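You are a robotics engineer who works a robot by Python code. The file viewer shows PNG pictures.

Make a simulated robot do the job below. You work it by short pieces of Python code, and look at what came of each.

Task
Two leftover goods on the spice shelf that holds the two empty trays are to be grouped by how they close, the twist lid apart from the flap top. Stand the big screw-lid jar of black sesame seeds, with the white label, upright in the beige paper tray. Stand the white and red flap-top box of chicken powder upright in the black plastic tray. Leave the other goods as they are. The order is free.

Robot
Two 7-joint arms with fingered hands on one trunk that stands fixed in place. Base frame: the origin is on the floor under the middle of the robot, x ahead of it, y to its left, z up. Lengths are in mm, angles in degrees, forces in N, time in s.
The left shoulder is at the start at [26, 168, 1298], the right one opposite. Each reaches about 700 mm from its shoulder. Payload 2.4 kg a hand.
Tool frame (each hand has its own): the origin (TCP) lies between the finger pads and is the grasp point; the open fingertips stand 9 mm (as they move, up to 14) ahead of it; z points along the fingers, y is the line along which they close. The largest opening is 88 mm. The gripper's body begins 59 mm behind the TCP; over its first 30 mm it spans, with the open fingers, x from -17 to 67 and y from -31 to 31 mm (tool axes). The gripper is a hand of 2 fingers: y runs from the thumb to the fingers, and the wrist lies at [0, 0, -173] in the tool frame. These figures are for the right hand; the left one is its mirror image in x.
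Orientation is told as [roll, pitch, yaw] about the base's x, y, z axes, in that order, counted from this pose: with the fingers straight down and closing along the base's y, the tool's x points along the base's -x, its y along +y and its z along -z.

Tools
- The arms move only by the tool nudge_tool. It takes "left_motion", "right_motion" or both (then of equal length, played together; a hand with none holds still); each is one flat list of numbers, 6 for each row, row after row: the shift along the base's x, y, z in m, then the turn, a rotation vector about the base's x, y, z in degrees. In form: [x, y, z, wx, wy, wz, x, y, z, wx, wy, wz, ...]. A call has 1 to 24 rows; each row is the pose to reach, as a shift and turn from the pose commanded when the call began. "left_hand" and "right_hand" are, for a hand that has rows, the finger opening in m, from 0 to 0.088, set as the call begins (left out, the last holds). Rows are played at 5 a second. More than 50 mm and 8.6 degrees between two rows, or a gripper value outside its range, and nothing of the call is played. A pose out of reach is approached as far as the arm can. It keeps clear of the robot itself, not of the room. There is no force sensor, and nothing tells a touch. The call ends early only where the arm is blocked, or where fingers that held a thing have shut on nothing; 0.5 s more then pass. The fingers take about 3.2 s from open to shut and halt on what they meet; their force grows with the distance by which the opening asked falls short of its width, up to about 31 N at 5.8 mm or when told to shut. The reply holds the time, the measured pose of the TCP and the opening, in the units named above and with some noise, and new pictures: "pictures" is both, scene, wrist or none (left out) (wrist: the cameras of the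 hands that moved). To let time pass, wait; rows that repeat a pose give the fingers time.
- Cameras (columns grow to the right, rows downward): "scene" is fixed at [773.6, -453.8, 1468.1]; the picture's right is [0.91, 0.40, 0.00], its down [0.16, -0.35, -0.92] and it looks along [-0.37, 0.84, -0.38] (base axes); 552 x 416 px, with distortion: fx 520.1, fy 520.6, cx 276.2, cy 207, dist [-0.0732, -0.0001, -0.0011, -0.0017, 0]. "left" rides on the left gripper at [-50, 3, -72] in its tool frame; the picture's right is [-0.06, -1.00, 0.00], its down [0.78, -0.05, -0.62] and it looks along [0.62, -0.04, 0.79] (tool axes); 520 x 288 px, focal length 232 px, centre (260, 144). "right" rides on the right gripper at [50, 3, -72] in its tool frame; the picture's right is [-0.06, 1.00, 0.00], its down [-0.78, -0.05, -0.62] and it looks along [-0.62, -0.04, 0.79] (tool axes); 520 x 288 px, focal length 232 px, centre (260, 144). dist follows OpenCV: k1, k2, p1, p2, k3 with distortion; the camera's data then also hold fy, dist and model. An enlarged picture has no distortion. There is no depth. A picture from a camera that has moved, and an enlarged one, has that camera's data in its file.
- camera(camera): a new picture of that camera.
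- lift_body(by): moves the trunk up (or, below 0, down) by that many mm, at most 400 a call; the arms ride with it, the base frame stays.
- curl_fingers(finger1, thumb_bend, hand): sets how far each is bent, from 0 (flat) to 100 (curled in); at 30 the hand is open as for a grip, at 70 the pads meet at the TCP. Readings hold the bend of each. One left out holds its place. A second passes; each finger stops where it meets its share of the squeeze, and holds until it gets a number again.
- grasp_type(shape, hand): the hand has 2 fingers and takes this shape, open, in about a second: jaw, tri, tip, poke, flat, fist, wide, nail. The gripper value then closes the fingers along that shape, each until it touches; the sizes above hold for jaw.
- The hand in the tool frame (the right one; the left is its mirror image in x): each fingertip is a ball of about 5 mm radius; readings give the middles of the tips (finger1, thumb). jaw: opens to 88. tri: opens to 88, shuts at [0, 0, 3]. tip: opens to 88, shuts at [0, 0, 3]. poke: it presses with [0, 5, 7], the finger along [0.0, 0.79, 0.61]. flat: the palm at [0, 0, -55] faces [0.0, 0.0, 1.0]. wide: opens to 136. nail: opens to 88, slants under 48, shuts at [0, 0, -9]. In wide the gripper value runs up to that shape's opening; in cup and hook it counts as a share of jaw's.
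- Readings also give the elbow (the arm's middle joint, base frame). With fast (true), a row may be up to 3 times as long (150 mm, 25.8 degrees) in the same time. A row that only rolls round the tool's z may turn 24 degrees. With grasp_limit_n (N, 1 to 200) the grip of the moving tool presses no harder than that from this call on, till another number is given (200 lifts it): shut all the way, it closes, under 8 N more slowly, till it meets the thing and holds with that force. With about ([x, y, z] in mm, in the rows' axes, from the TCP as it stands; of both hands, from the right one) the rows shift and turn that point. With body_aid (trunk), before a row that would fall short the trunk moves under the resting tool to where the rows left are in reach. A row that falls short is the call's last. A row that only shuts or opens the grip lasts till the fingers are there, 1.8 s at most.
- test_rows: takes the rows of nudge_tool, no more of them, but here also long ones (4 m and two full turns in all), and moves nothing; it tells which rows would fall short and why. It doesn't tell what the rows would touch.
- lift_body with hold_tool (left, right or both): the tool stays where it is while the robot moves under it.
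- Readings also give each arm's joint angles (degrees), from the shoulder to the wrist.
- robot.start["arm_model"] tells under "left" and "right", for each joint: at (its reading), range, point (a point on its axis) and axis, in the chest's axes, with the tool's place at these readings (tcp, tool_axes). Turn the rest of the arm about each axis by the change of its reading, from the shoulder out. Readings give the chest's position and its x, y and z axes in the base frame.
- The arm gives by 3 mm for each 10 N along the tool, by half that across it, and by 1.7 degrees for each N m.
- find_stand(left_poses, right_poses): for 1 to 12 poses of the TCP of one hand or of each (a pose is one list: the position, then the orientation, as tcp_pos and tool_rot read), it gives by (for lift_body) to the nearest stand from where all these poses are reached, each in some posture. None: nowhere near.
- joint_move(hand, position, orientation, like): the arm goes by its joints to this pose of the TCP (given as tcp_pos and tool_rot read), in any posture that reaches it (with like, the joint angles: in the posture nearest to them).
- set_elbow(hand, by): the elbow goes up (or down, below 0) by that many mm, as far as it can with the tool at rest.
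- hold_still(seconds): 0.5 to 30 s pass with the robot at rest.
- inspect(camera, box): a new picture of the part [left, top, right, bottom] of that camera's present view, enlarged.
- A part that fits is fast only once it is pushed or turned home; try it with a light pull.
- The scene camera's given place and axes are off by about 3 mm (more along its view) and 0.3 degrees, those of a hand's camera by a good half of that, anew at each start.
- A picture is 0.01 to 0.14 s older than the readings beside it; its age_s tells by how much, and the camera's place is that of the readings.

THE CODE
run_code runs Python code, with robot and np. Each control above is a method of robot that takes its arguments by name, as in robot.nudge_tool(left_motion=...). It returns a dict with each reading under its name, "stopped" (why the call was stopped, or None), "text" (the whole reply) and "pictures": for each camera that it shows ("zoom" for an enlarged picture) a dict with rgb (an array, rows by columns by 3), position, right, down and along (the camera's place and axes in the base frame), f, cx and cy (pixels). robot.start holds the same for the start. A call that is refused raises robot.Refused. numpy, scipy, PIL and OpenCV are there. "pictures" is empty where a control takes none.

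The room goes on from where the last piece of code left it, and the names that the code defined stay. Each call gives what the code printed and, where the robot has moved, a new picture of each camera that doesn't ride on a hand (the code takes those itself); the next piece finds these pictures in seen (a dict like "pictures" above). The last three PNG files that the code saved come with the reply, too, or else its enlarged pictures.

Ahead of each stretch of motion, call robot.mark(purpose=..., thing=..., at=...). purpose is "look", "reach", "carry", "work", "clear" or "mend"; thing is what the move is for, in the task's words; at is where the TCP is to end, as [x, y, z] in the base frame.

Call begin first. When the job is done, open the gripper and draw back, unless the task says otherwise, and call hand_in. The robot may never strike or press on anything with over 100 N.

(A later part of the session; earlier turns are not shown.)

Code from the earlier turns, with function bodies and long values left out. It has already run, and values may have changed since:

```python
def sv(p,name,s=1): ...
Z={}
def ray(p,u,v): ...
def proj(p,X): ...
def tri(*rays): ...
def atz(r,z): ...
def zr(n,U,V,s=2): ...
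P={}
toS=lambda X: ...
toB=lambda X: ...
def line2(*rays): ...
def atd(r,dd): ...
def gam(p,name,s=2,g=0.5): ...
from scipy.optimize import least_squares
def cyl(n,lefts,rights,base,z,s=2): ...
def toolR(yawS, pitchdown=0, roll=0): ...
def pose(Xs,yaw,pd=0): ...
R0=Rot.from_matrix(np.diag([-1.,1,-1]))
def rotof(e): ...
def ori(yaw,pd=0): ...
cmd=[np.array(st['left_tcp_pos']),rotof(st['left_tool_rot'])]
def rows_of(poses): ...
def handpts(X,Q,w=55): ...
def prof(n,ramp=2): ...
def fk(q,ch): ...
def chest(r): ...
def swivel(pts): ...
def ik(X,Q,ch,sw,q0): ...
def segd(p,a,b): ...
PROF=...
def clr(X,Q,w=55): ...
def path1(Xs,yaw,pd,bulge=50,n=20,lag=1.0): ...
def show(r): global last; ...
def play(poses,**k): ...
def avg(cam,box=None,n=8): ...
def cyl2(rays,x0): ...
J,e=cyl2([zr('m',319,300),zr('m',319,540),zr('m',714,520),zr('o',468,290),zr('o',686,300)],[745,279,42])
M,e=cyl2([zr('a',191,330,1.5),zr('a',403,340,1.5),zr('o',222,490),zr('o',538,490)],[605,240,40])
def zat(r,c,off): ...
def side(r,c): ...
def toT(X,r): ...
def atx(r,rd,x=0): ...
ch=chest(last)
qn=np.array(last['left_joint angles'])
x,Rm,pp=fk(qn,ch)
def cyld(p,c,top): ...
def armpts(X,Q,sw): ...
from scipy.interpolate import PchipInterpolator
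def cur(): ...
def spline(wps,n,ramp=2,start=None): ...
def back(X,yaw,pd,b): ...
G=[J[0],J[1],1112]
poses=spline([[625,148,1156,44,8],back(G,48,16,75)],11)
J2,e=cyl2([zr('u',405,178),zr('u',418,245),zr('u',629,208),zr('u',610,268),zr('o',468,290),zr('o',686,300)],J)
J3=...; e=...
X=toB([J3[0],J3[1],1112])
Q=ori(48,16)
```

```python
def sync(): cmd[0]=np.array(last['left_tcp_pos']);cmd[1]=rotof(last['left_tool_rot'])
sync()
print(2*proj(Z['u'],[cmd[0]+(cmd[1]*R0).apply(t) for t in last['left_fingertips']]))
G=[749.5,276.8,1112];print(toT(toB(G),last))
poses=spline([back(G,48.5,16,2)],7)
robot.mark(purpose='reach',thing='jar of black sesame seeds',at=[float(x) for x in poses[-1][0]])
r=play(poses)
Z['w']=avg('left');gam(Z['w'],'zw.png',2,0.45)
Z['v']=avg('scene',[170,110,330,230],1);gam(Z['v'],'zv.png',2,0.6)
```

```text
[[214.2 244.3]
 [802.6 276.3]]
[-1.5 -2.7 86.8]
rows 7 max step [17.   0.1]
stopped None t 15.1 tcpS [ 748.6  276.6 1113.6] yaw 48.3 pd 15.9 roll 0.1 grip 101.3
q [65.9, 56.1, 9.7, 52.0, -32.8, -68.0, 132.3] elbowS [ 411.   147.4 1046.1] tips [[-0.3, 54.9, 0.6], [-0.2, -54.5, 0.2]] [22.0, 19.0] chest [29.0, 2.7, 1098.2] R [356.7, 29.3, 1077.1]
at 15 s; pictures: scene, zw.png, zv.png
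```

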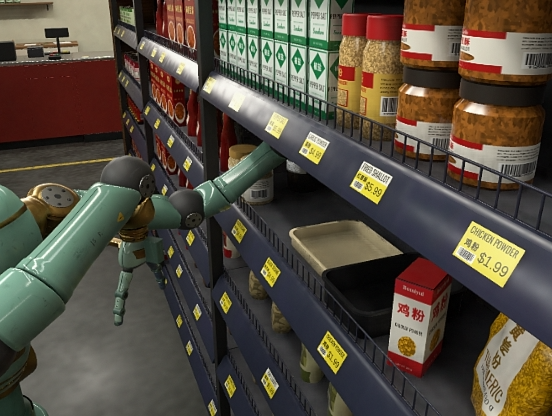

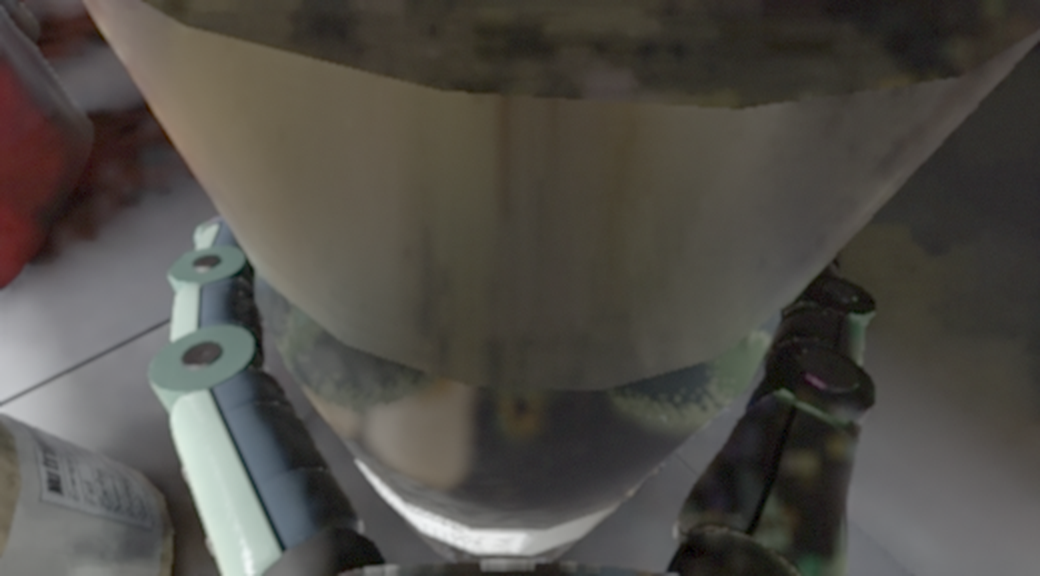

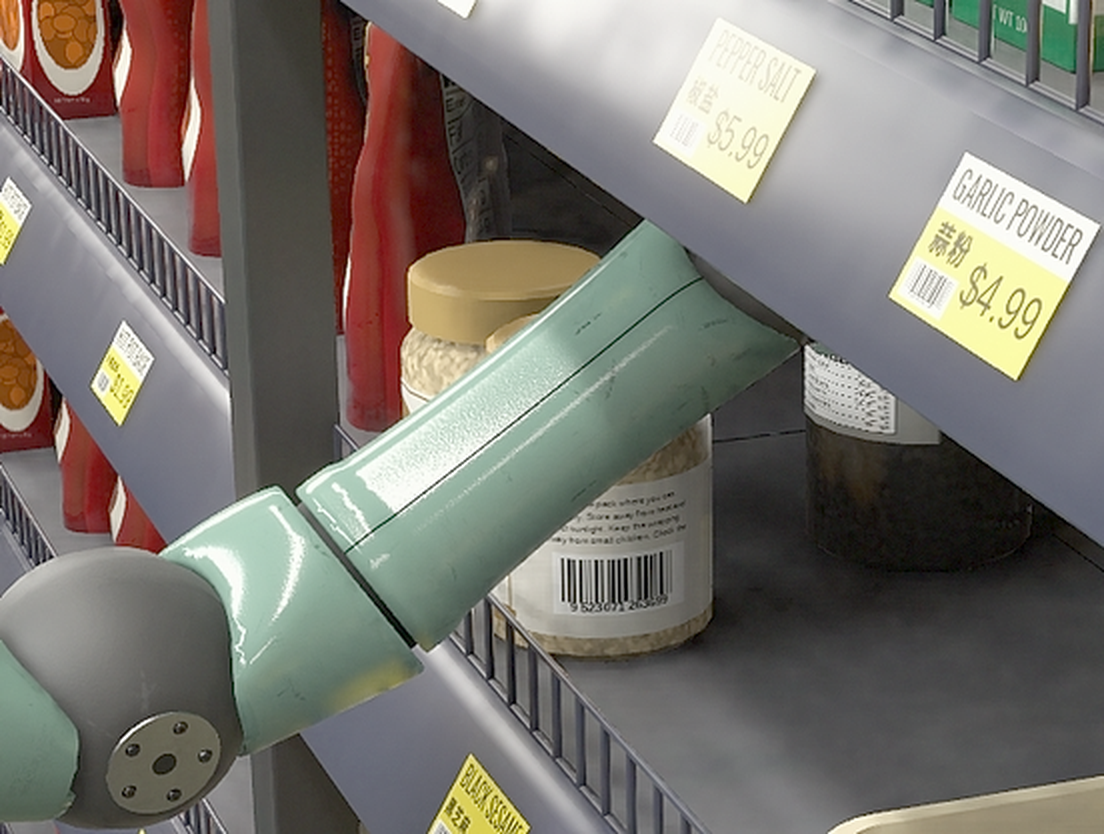

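```python
def cylr(rays,x0,rad):
    def f(p):
        r=[]
        for o,d in rays:
            o=toS(o);d=toS(d);d2=d[:2]/np.linalg.norm(d[:2]);v=p[:2]-o[:2];r.append(abs(d2[0]*v[1]-d2[1]*v[0])-rad)
        return r
    o=least_squares(f,x0[:2]);return o.x,o.fun
c,e=cylr([zr('w',148,100),zr('w',215,205),zr('w',975,105),zr('w',840,248)],G,38.8);print(c,e,toT(toB([*c,1113]),last))
c2,e=cylr([zr('w',356,460),zr('w',668,463)],G,43.3);print(c2,e,toT(toB([*c2,1113]),last))
tt=toT(toB([*c,1113]),last)
if abs(tt[1])<3.5 and -3<tt[2]<5:
    r=robot.nudge_tool(left_motion=[0]*6,left_hand=0.0);show(r)
    Z['x']=avg('left');gam(Z['x'],'zx.png',2,0.45)
    Z['y']=avg('scene',[260,140,352,209],4);gam(Z['y'],'zy.png',2,0.5)
```

```text
[749.2 277.7] [-0.  0.  0. -0.] [0.3 0.3 1.3]
[749.8 278.6] [0. 0.] [-0.1  0.4  2.4]
stopped None t 17.5 tcpS [ 748.7  277.  1113.3] yaw 48.3 pd 16.0 roll 0.1 grip 75.1
q [65.8, 56.2, 9.8, 51.9, -32.8, -67.9, 132.3] elbowS [ 411.   147.4 1046.1] tips [[-1.3, 46.0, 3.8], [-0.3, -40.3, 3.4]] [33.0, 38.0] chest [29.2, 2.5, 1098.1] R [356.7, 29.3, 1077.1]
at 18 s; pictures: scene, zx.png, zy.png
```

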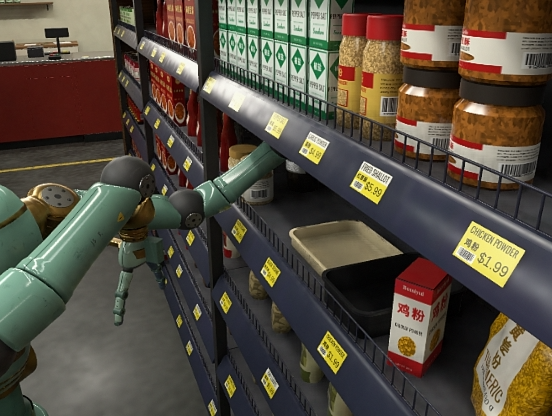

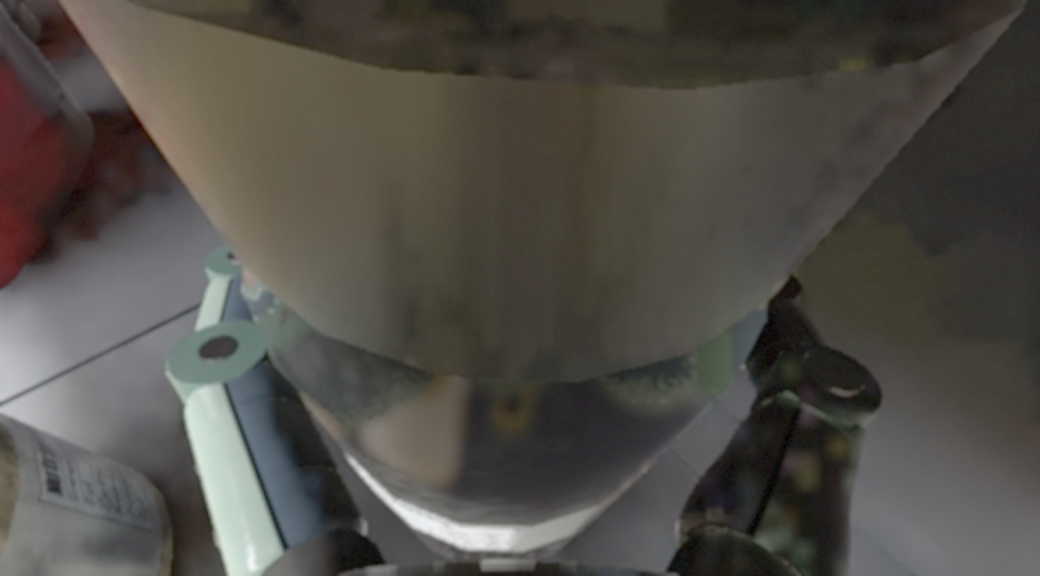

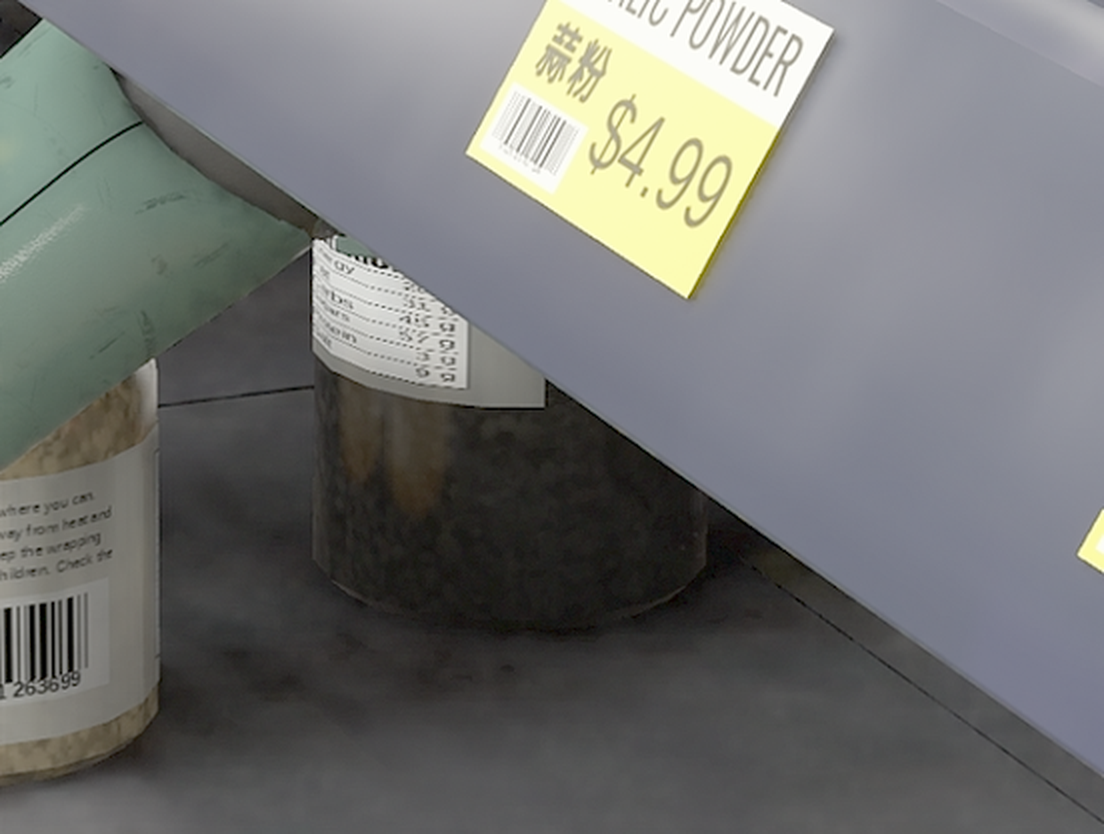

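```python
sync();g0=cur();print(g0)
poses=spline([g0+[-1,-1,10,0,0],g0+[-5,-8,20,0,0]],5)
robot.mark(purpose='carry',thing='jar of black sesame seeds',at=[float(x) for x in toB([675,-100,1116])])
r=play(poses)
Z['x2']=avg('left');gam(Z['x2'],'zx.png',2,0.45)
Z['y2']=avg('scene',[260,140,352,209],4);gam(Z['y2'],'zy.png',2,0.5)
```

```text
[ 748.7  277.  1113.3   48.3   16. ]
rows 5 max step [7.1 0.1]
stopped None t 18.8 tcpS [ 743.8  269.1 1131.9] yaw 48.8 pd 16.0 roll 0.1 grip 73.4
q [69.5, 55.4, 8.0, 53.1, -34.0, -70.7, 130.4] elbowS [ 411.7  138.1 1052.3] tips [[-1.3, 46.0, 3.8], [-0.3, -40.3, 3.4]] [33.0, 40.0] chest [29.6, 2.9, 1097.1] R [356.9, 29.3, 1077.1]
at 19 s; pictures: scene, zx.png, zy.png
```

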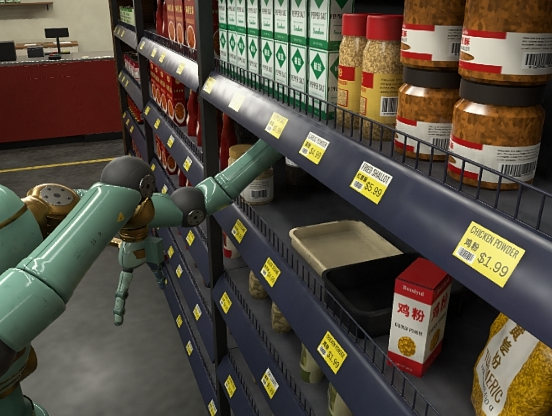

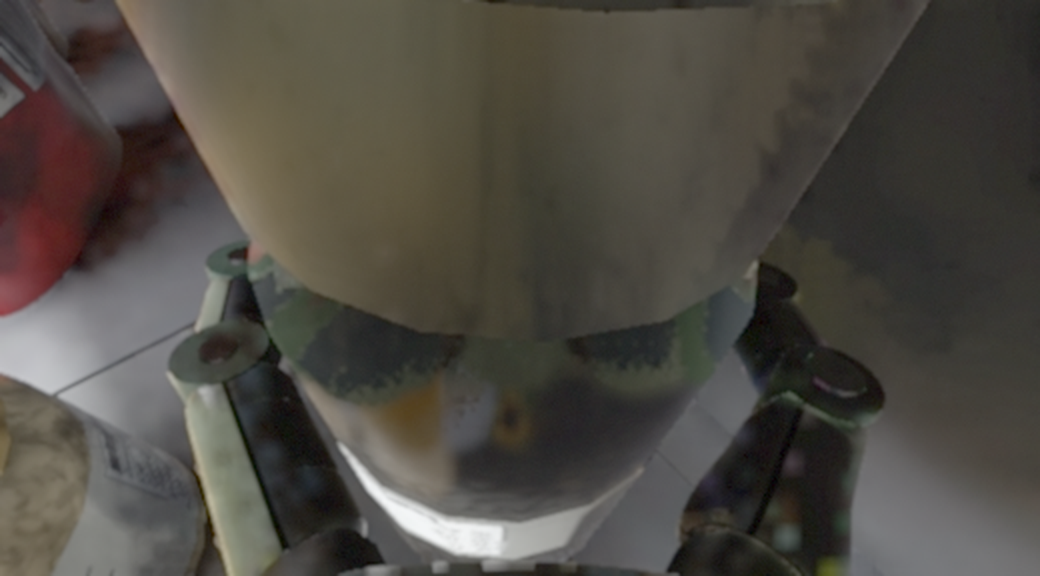

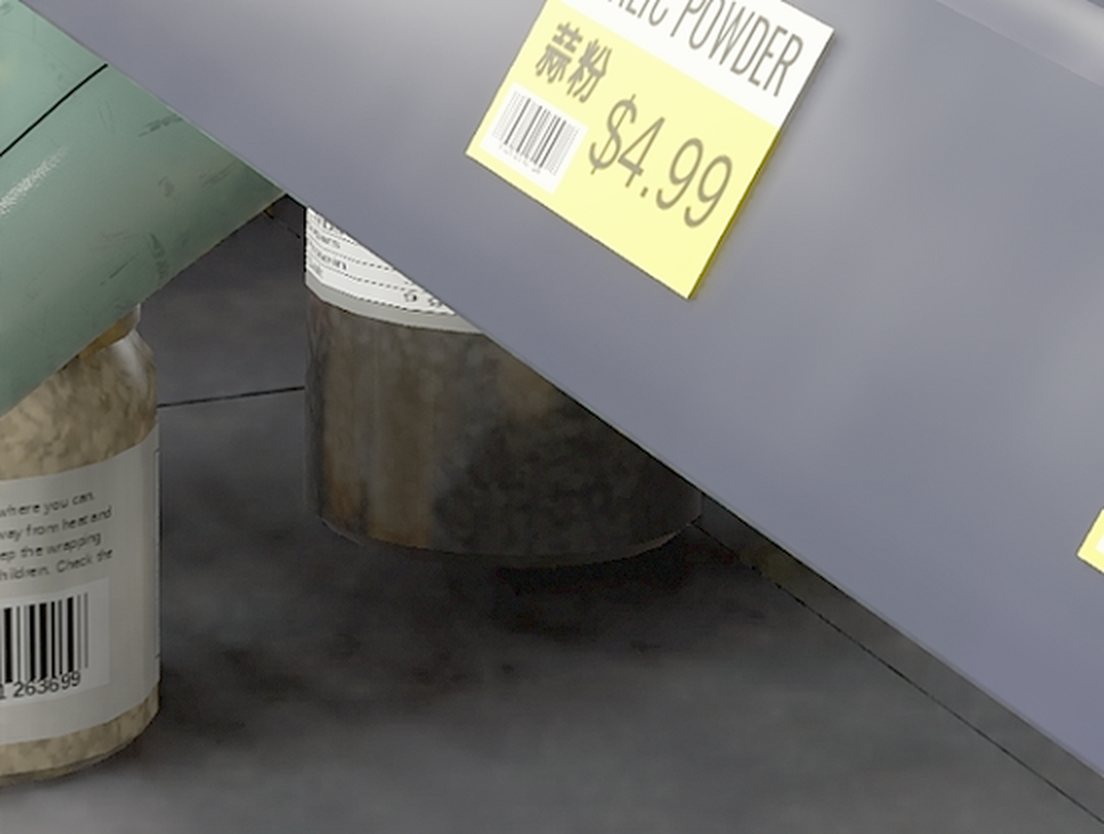

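```python
def jarfit(n,rd,lid,body,rim=None):
    # axis through (c0,c1,z0) with slope (a,b), shelf frame
    z0=rd['left_tcp_pos'][2]
    def f(p):
        c=np.array([p[0],p[1],z0]);a=np.array([p[2],p[3],1]);a=a/np.linalg.norm(a);r=[]
        for pts,rad in ((lid,38.8),(body,43.3)):
            for q in pts:
                o,d=[toS(x) for x in zr(n,*q)];m=np.cross(a,d);r.append(abs((c-o)@m)/np.linalg.norm(m)-rad)
        return r
    x=toS(rd['left_tcp_pos']);o=least_squares(f,[x[0],x[1],0,0]);print('centre tool',toT(toB([o.x[0],o.x[1],z0]),rd),'tilt',np.degrees(o.x[2:]),o.fun)
jarfit('x2',last,[(140,45),(240,222),(900,45),(790,217)],[(338,443),(642,470)])
print(zat(zr('y2',520,566),np.array([740.,265]),41)-zat(zr('y',510,630),np.array([747.5,277.5]),41))
wps=[[735,200,1137,44,16],[712,90,1149,36,14],[697,20,1151,31,14],[684,-60,1151,26,14],[678,-100,1141,23,14]]
poses=spline(wps,18,3)
for X,Q in poses:
    ap,q,c=armpts(X,Q,20)
    print(toS(X),round(clr(X,Q,52)),round(min(cyld(p,M,1113)-r for p,r in handpts(X,Q,52)+ap)),round(min(segd(p[[0,2]],a,b)-r for p,r in ap for a,b in PROF)))
print(robot.test_rows(left_motion=rows_of(poses))['text'])
```

```text
centre tool [-1.1  1.7  3.8] tilt [1.7 2.4] [-0.   0.  -0.2  0.2 -0.  -0. ]
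19.671740690812612
[ 743.   262.7 1133.5] 12 18 30
[ 741.7  250.1 1134. ] 13 26 29
[ 739.4  231.3 1135. ] 16 39 28
[ 736.   206.5 1136.6] 21 48 27
[ 731.9  181.8 1138.7] 26 51 27
[ 727.   157.4 1141.7] 29 58 28
[ 721.6  133.1 1144.9] 26 69 28
[ 716.1  108.8 1147.7] 24 81 27
[ 710.8   84.4 1149.2] 22 95 25
[ 705.4   59.9 1150.2] 21 111 24
[ 700.    35.4 1150.9] 20 130 23
[ 695.3   10.7 1151. ] 19 149 21
[ 691.1  -14.3 1151. ] 18 171 19
[ 687.2  -39.3 1151. ] 16 193 17
[ 683.4  -63.9 1150.8] 14 215 15
[ 680.6  -82.1 1147.1] 16 231 17
[ 678.9  -94.  1143.1] 19 238 20
[ 678. -100. 1141.] 21 241 22
rows 18 max step [25.4  1.9]
every row is in reach
left fingertips at the last pose, as now bent (base frame): [[507.0, 429.0, 1139.0], [587.0, 397.0, 1139.0]]
at 19 s; pictures: scene
```

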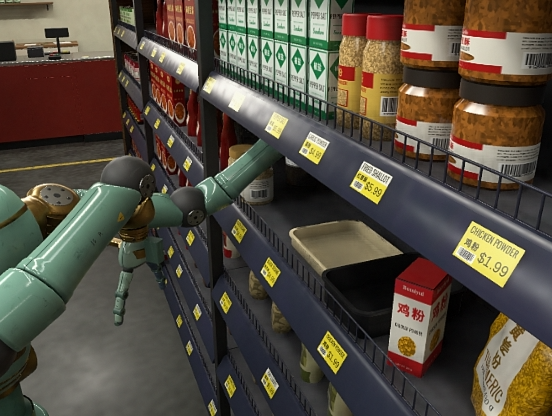

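```python
poses=spline([[735,200,1139,44,15],[708,70,1152,35,13]],11)
r=play(poses)
Z['x3']=avg('left');gam(Z['x3'],'zx.png',2,0.45)
Z['y3']=avg('scene',[260,155,390,255],4);gam(Z['y3'],'zy.png',2,0.5)
```

```text
rows 11 max step [22.6  1.6]
stopped None t 21.3 tcpS [ 706.1   67.3 1149.2] yaw 35.6 pd 12.7 roll -0.1 grip 73.5
q [66.1, 38.9, -1.9, 78.3, -36.3, -88.1, 128.3] elbowS [ 409.1   65.1 1014.4] tips [[-1.3, 46.0, 3.8], [-0.3, -40.3, 3.4]] [33.0, 40.0] chest [29.8, 2.0, 1097.5] R [356.7, 29.0, 1077.2]
at 21 s; pictures: scene, zx.png, zy.png
```

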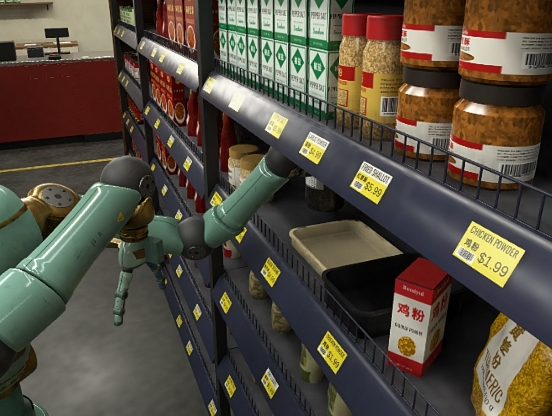

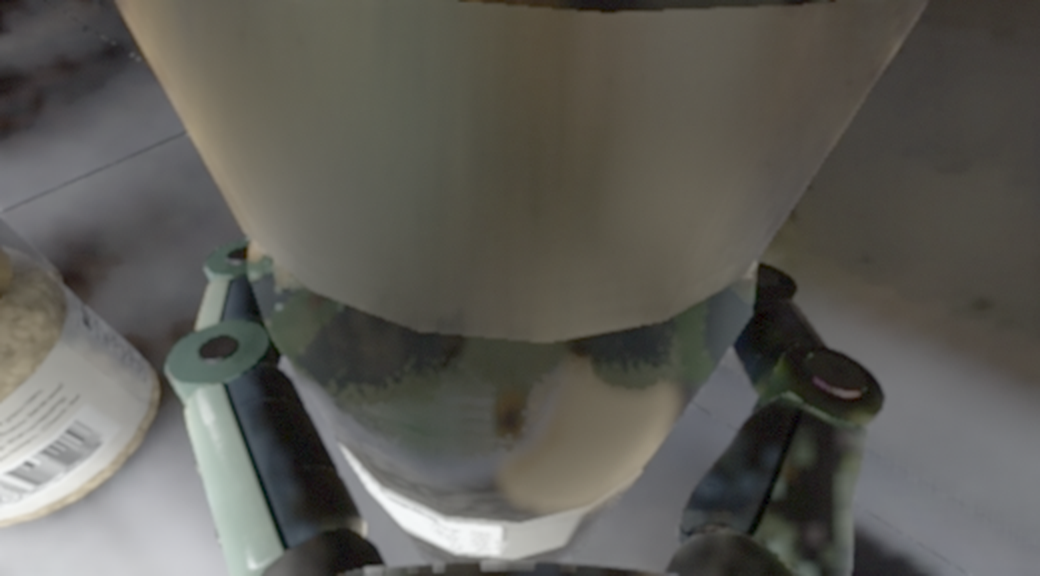

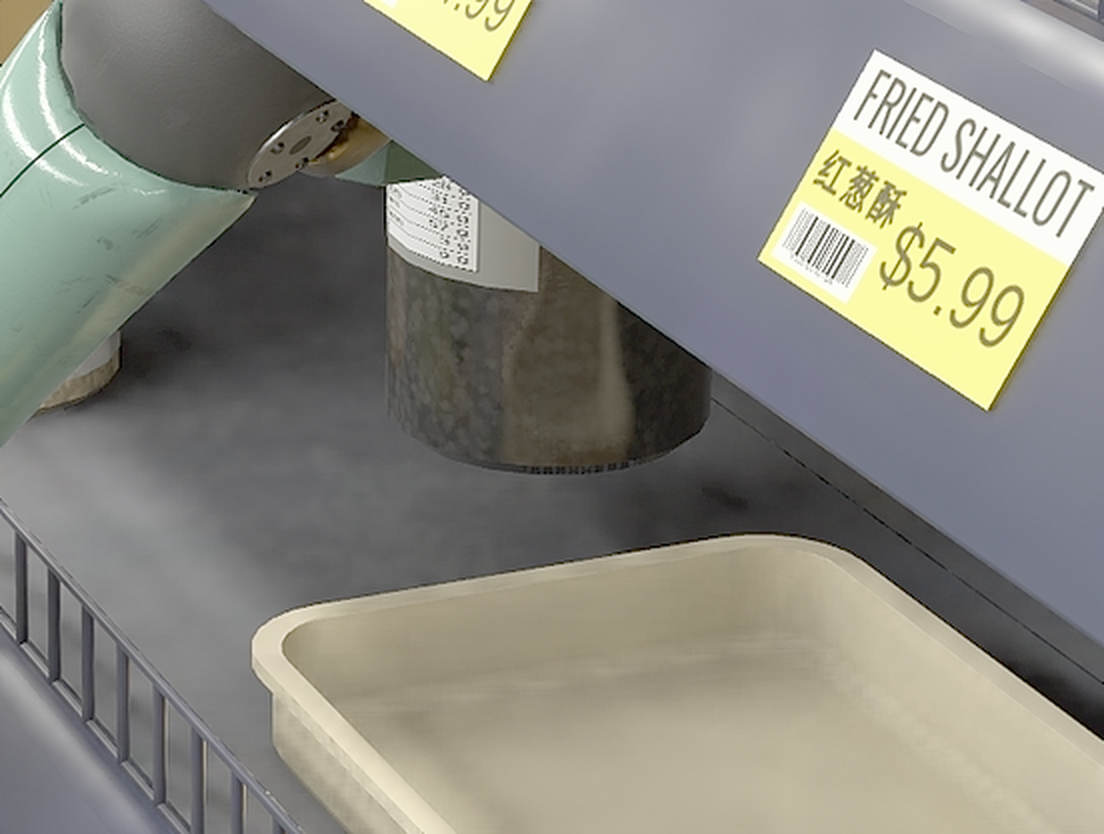

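```python
poses=spline([[699,20,1154,31,13],[685,-62,1154,26,13],[678,-98,1143,23,13],[677,-102,1128,22,13],[677,-102,1117,22,13]],15,4)
print([round(clr(*p,52)) for p in poses]);print([toS(p[0])[1:] for p in poses])
r=play(poses)
Z['x4']=avg('left');gam(Z['x4'],'zx.png',2,0.45)
Z['y4']=avg('scene',[275,185,415,295],4);gam(Z['y4'],'zy.png',2,0.5)
```

```text
[20, 19, 19, 18, 17, 17, 17, 16, 15, 14, 18, 24, 36, 43, 47]
[array([  66.5, 1152.2]), array([  59.5, 1152.6]), array([  48.9, 1153.2]), array([  34.7, 1153.8]), array([  17., 1154.]), array([  -1., 1154.]), array([ -19., 1154.]), array([ -37.1, 1154. ]), array([ -54.8, 1154. ]), array([ -73.2, 1153. ]), array([ -91.9, 1147.4]), array([ -99.7, 1139.7]), array([-102. , 1128.1]), array([-102. , 1120.7]), array([-102., 1117.])]
rows 15 max step [19.8  1.5]
stopped None t 24.7 tcpS [ 674.3 -103.1 1118.6] yaw 22.1 pd 13.1 roll 0.0 grip 73.3
q [68.5, 21.9, -12.7, 74.8, -40.5, -88.6, 134.5] elbowS [ 383.5  -16.5 1008.1] tips [[-1.3, 46.0, 3.8], [-0.3, -40.3, 3.4]] [33.0, 40.0] chest [28.5, -0.0, 1098.9] R [356.2, 28.9, 1075.9]
at 25 s; pictures: scene, zx.png, zy.png
```

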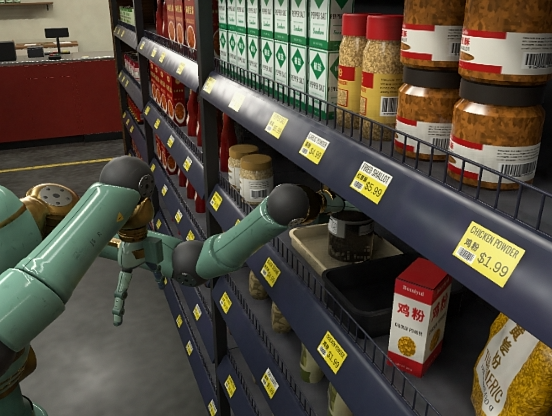

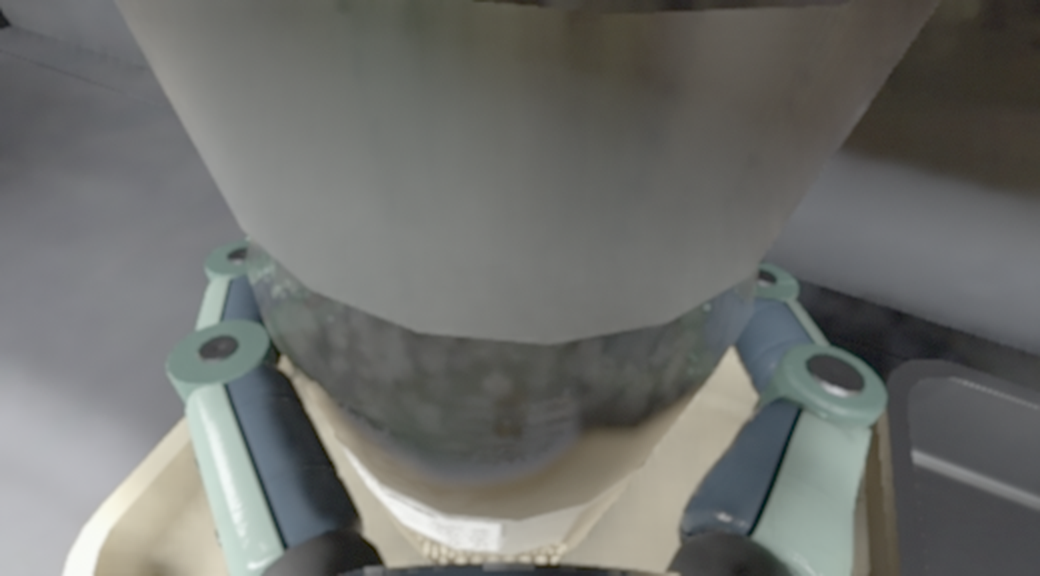

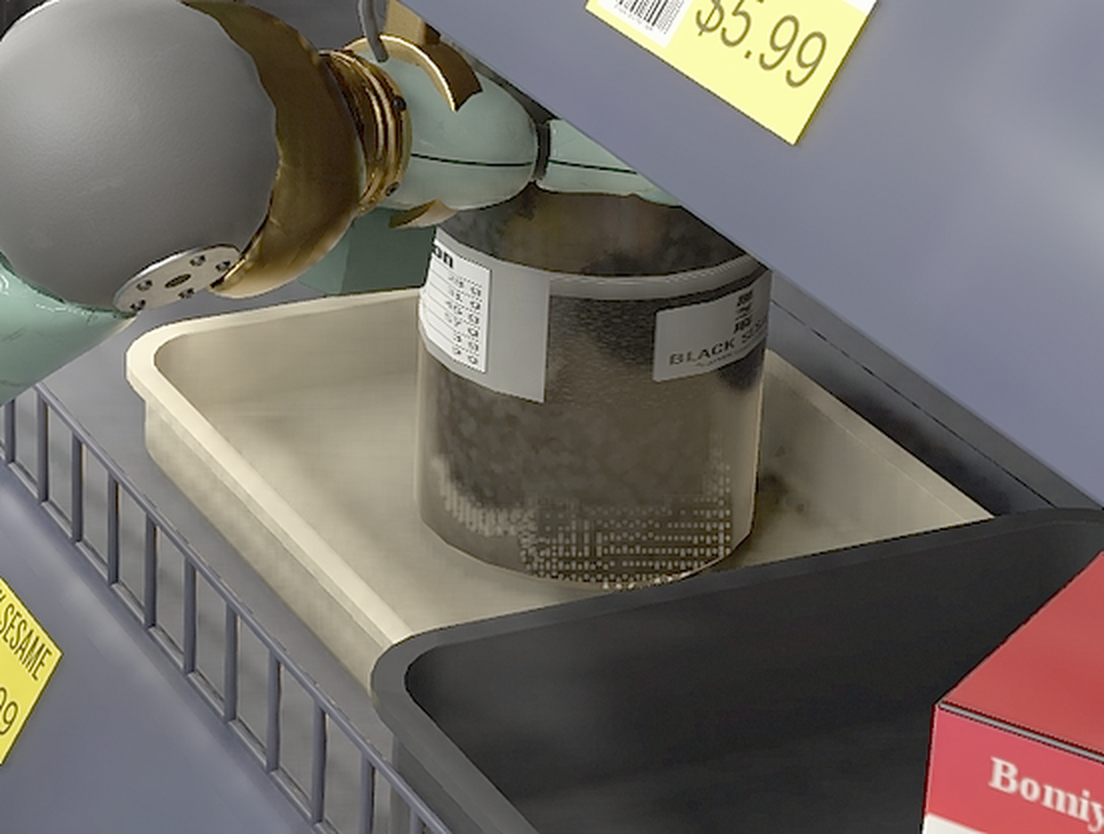

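```python
c=toS(np.array(last['left_tcp_pos'])+(rotof(last['left_tool_rot'])*R0).apply([-1,1.7,3.8]));print(c)
print('sides',side(zr('y4',417,490),c),side(zr('y4',756,490),c))
print('base z',zat(zr('y4',585,590),c,41))
print('label corner z',zat(zr('y4',543,402),c,42), 'before', zat(zr('y',546,407),np.array([748,278.5]),42),'base before',zat(zr('y',510,630),np.array([748,278.5]),41))
c3=np.array([706.1+2.1,67.3+3.6]);print('mid',zat(zr('y3',550,474),c3,41)-1149.2, zat(zr('y3',538,292),c3,43)-1149.2)
Z['y5']=avg('scene',[315,230,385,282],4);gam(Z['y5'],'zy.png',2,0.7)
```

```text
[ 677.3 -100.1 1118.7]
sides -45.35628429596619 39.028548478321454
base z 1007.5662819701745
label corner z 1057.9794133606604 before 1052.451610317215 base before 1002.6866425282981
mid -111.57212373672905 -61.56216259496
at 25 s; pictures: zy.png
```

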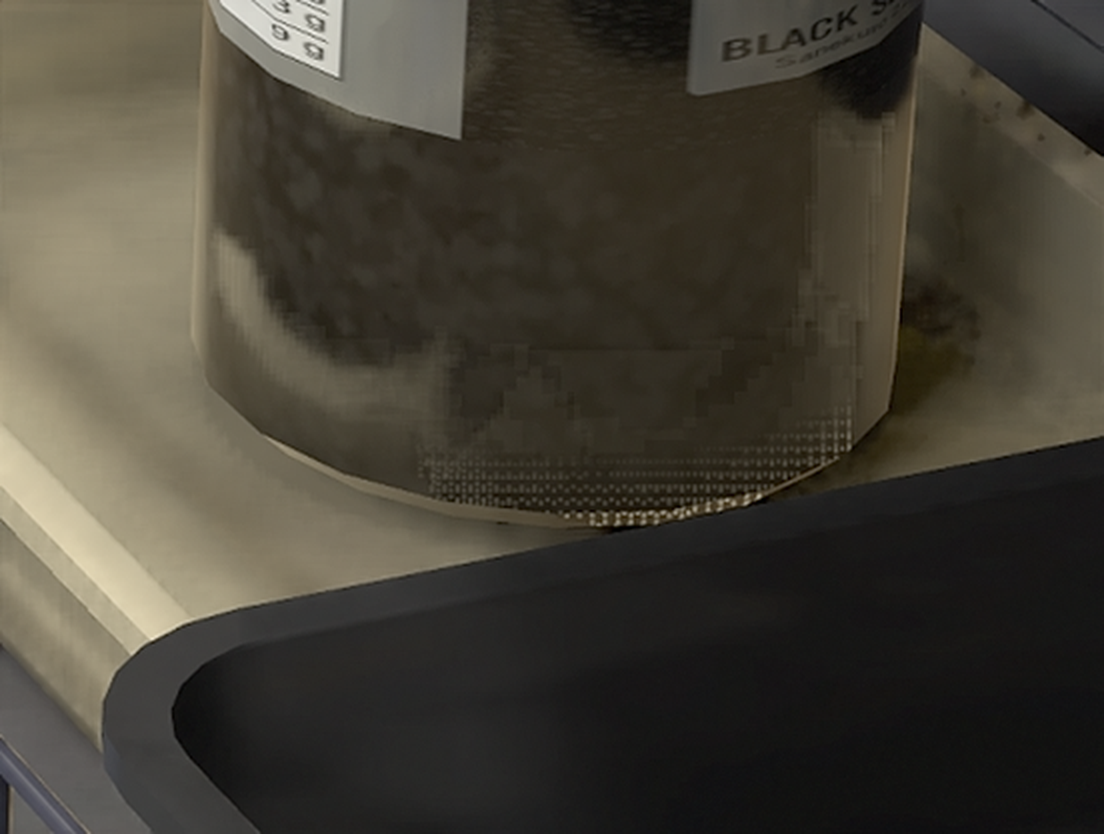

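```python
r=play([(cmd[0]+[0,0,-2],cmd[1])])
robot.mark(purpose='clear',thing='jar of black sesame seeds',at=[float(x) for x in toB([590,-137,1128])])
r=robot.nudge_tool(left_motion=[0]*6,left_hand=0.106);show(r)
Z['x5']=avg('left',None,3);gam(Z['x5'],'zx.png',2,0.45)
Z['y6']=avg('scene',[275,185,415,295],2);gam(Z['y6'],'zy.png',2,0.5)
```

```text
rows 1 max step [2. 0.]
stopped None t 25.1 tcpS [ 674.2 -103.1 1118.3] yaw 22.1 pd 13.0 roll 0.0 grip 73.3
q [68.5, 21.9, -12.7, 74.7, -40.6, -88.4, 134.7] elbowS [ 385.5  -16.8 1004.8] tips [[-1.3, 46.0, 3.8], [-0.3, -40.3, 3.4]] [33.0, 40.0] chest [28.9, -1.5, 1098.4] R [356.0, 28.6, 1075.8]
stopped None t 26.6 tcpS [ 674.7 -104.  1112.3] yaw 22.2 pd 13.2 roll -0.0 grip 107.1
q [67.8, 21.9, -12.6, 75.0, -40.5, -88.4, 135.1] elbowS [384.1 -14.6 997.6] tips [[0.1, 58.5, -2.2], [-0.2, -58.5, -3.2]] [17.0, 9.0] chest [29.2, 0.3, 1098.8] R [356.5, 29.3, 1075.9]
at 27 s; pictures: scene, zx.png, zy.png
```

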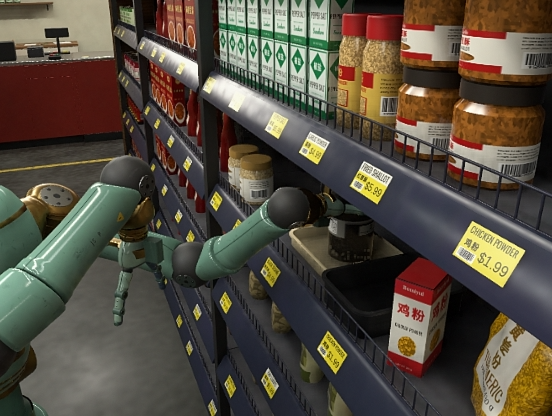

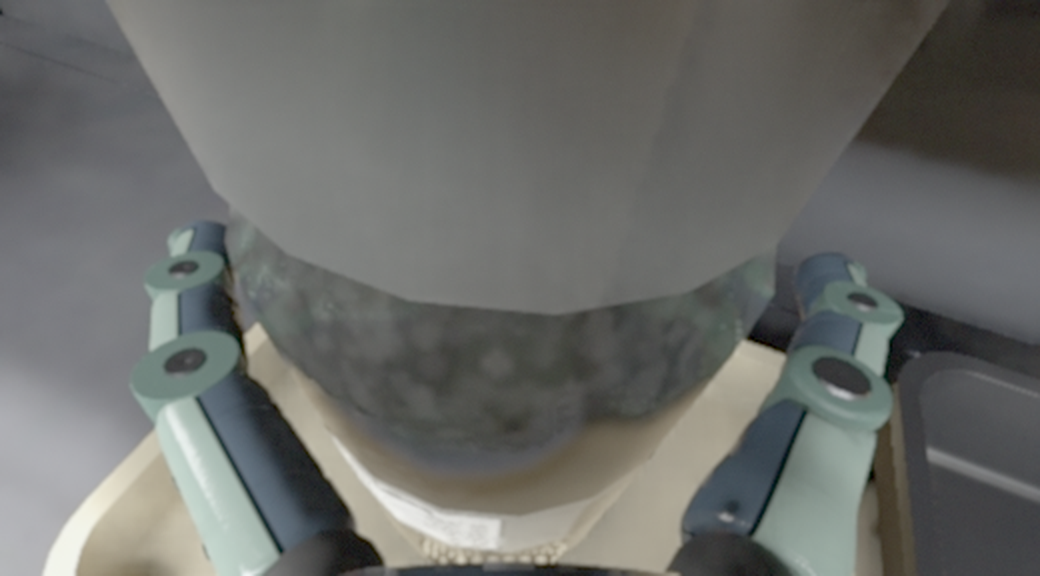

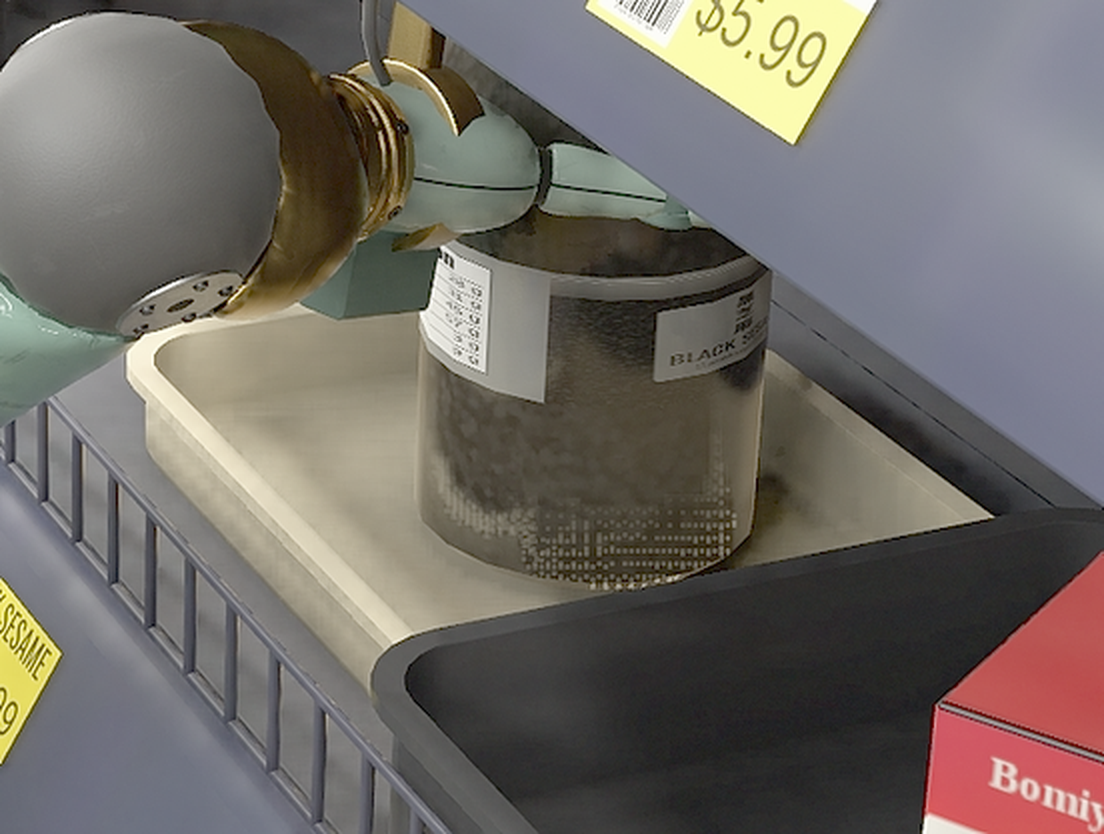

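```python
sync();JN=np.array([677,-101,43.5]);BC=[612.3,-399,1100]
p1=spline([[622,-125.5,1121,21.5,11]],4,1)
p2=spline([[585,-165,1122,0,9],[563,-265,1114,-45,5],back(BC,-58.7,3,85)],15,2,start=np.array([622,-125.5,1121,21.5,11]))
for X,Q in p1+p2:
    ap,q,c=armpts(X,Q,20)
    print(toS(X),round(clr(X,Q,66)),round(min(cyld(p,JN,1178)-r for p,r in handpts(X,Q,66)+ap)),round(min(segd(p[[0,2]],a,b)-r for p,r in ap for a,b in PROF)))
print(robot.test_rows(left_motion=rows_of(p1+p2))['text'])
robot.mark(purpose='clear',thing='jar of black sesame seeds',at=[float(x) for x in p1[-1][0]])
r=play(p1)
robot.mark(purpose='reach',thing='box of chicken powder',at=[float(x) for x in p2[-1][0]])
r=play(p2,left_hand=0.096)
Z['b1']=avg('left');gam(Z['b1'],'zx.png',2,0.6)
Z['b2']=avg('scene',[275,200,500,390],2);gam(Z['b2'],'zy.png',2,0.6)
```

```text
[ 665.9 -107.6 1113.8] 50 5 51
[ 648.4 -114.7 1116.7] 51 11 52
[ 630.8 -121.9 1119.5] 50 22 57
[ 622.  -125.5 1121. ] 49 29 61
[ 617.4 -129.1 1121.2] 48 30 65
[ 608.4 -136.6 1121.6] 45 33 73
[ 596.2 -148.3 1121.9] 40 37 84
[ 587.1 -160.7 1122. ] 38 39 86
[ 581.5 -173.8 1121.9] 38 39 88
[ 576.5 -187.2 1121.3] 39 40 88
[ 572.1 -201.2 1120.4] 40 44 87
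[ 568.4 -215.7 1119.1] 42 51 86
[ 565.5 -231.  1117.6] 45 61 83
[ 563.7 -247.1 1115.9] 47 74 80
[ 563.  -264.3 1114.1] 50 88 77
[ 563.6 -283.2 1111.6] 51 101 74
[ 565.4 -304.2 1108.3] 44 118 70
[ 567.2 -319.  1105.7] 39 130 68
[ 568.2 -326.5 1104.4] 36 133 65
rows 19 max step [21.4  7.2]
every row is in reach
left fingertips at the last pose, as now bent (base frame): [[644.0, 233.0, 1106.0], [615.0, 118.0, 1106.0]]
rows 4 max step [19.2  0.8]
stopped None t 28.4 tcpS [ 624.5 -123.4 1121.9] yaw 21.6 pd 10.8 roll 0.1 grip 107.0
q [64.5, 18.7, -15.4, 86.5, -45.0, -96.2, 131.8] elbowS [374.4 -27.8 987.6] tips [[0.1, 58.2, -2.3], [-0.2, -58.5, -3.2]] [17.0, 9.0] chest [29.2, 0.1, 1098.8] R [356.5, 29.2, 1075.8]
rows 15 max step [21.4  7.2]
stopped None t 32.0 tcpS [ 571.3 -325.  1107. ] yaw -58.6 pd 2.6 roll 0.0 grip 94.4
q [59.7, 23.3, -18.0, 86.1, 29.3, -44.0, 97.0] elbowS [372.2  -0.1 972.6] tips [[-0.5, 53.7, 1.2], [0.3, -52.8, 1.0]] [25.0, 29.0] chest [29.1, 0.1, 1098.7] R [356.4, 29.2, 1075.9]
at 32 s; pictures: scene, zx.png, zy.png
```

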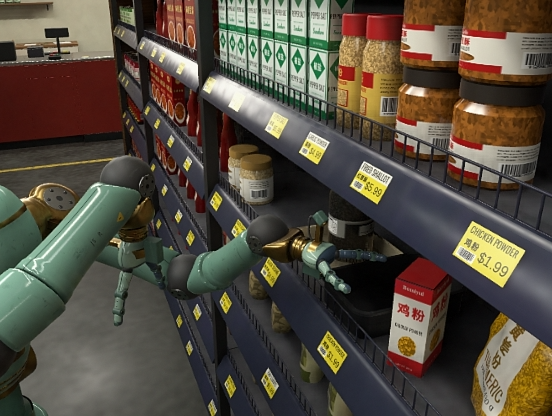

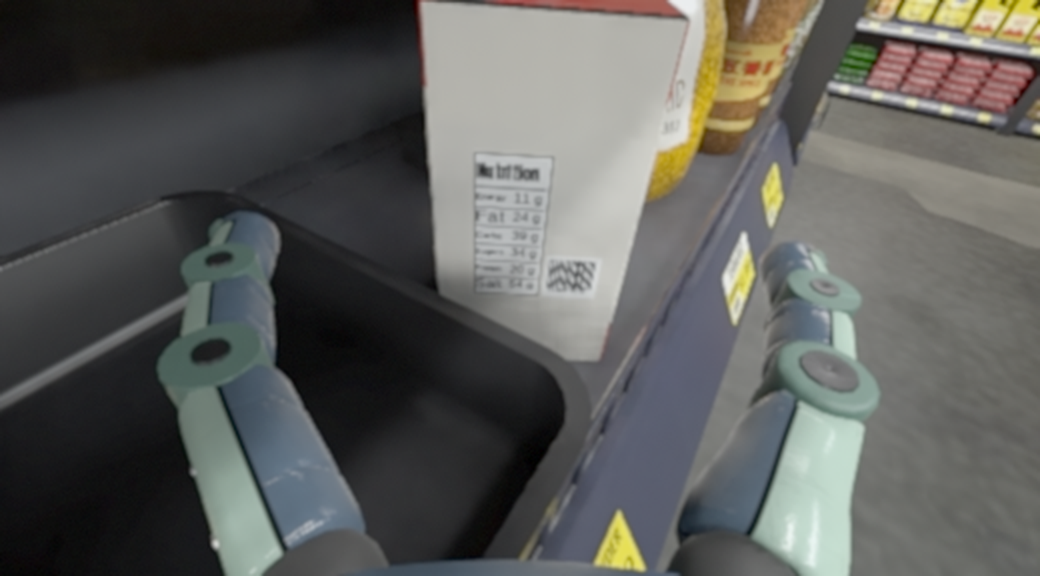

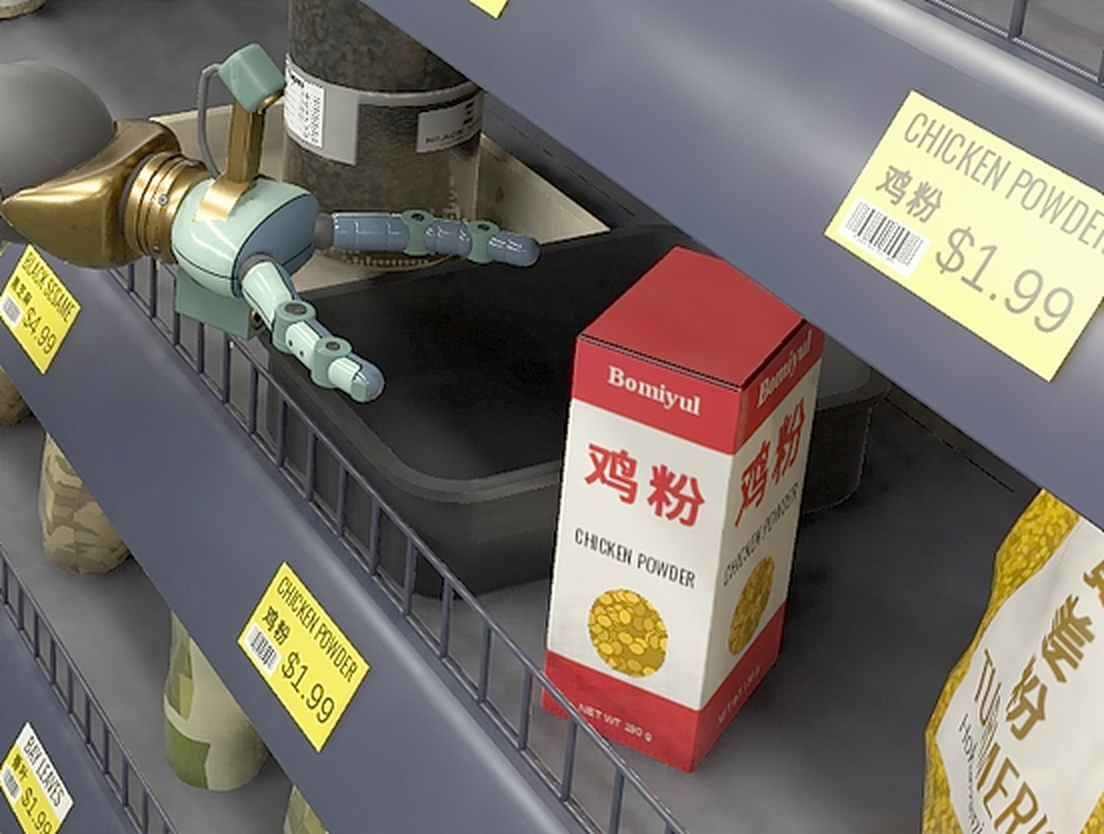

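```python
for nm,rs in dict(A=[zr('b1',688,19),zr('c',288,155,1.5),zr('f',471,428)],C=[zr('b1',421,0),zr('c',381,71,1.5)],Ab=[zr('b1',601,361),zr('c',252,507,1.5),zr('f',391,88)]).items():
    X,e=tri(*rs);P[nm]=X;print(nm,toS(X),e,toT(X,last))
print('C edge',cylr([zr('b1',425,100),zr('b1',437,280),zr('c',381,71,1.5)],[630,-360],0))
for z in (1048,1052,1056):
    print(z,[toS(atz(zr('b1',*p),z))[:2] for p in [(440,293),(530,340),(330,238),(560,480),(80,232)]])
print('rail',line2(zr('b1',640,335),zr('h',830,212)))
print(toS(P['A']),toS(P['C']),np.linalg.norm(P['A']-P['C']))
```

```text
A [ 568.6 -396.9 1137.2] [1.3, 0.2, 1.5] [-32.9 -39.8  58.5]
C [ 626.1 -364.2 1138.5] [0.5, 0.5] [-34.3  26.4  60.5]
Ab [ 568.2 -398.3 1004.9] [2.9, 0.7, 2.6] [ 99.2 -40.9  65.5]
C edge (array([ 626.6, -363.8]), array([0.1, 0.1, 0. ]))
1048 [array([ 622.1, -359.8]), array([ 583.7, -358.7]), array([ 679.1, -360.3]), array([ 553.1, -321.9]), array([ 757.5, -306.9])]
1052 [array([ 619.1, -356.4]), array([ 582.1, -355.3]), array([ 674.1, -356.9]), array([ 552.5, -319.8]), array([ 749.7, -305.4])]
1056 [array([ 616.1, -353. ]), array([ 580.4, -352. ]), array([ 669.1, -353.5]), array([ 552. , -317.8]), array([ 741.9, -303.9])]
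rail [ 556.9 1028.6]
[ 568.6 -396.9 1137.2] [ 626.1 -364.2 1138.5] 66.17231065186925
at 32 s; pictures: none, as the robot has not moved
```

```python
sync();BC=[609.8,-401.4,1101]
poses=spline([back(BC,-59.3,3,48),back(BC,-59.3,3,5)],7)
robot.mark(purpose='reach',thing='box of chicken powder',at=[float(x) for x in poses[-1][0]])
r=play(poses);print(toT(toB(BC),last))
Z['b3']=avg('left',None,3);gam(Z['b3'],'zx.png',2,0.6)
Z['b4']=avg('scene',[275,200,500,390],2);gam(Z['b4'],'zy.png',2,0.6)
```

```text
rows 7 max step [16.2  0.3]
stopped None t 33.8 tcpS [ 606.7 -396.3 1098.3] yaw -59.0 pd 3.1 roll -0.4 grip 94.4
q [75.1, 13.6, -24.0, 51.2, 38.0, -28.3, 83.2] elbowS [ 367.8  -58.6 1027.2] tips [[-0.5, 53.7, 1.2], [0.3, -52.8, 1.0]] [25.0, 29.0] chest [29.5, -0.1, 1098.7] R [356.5, 29.0, 1075.9]
[-3.   0.1  5.8]
at 34 s; pictures: scene, zx.png, zy.png
```

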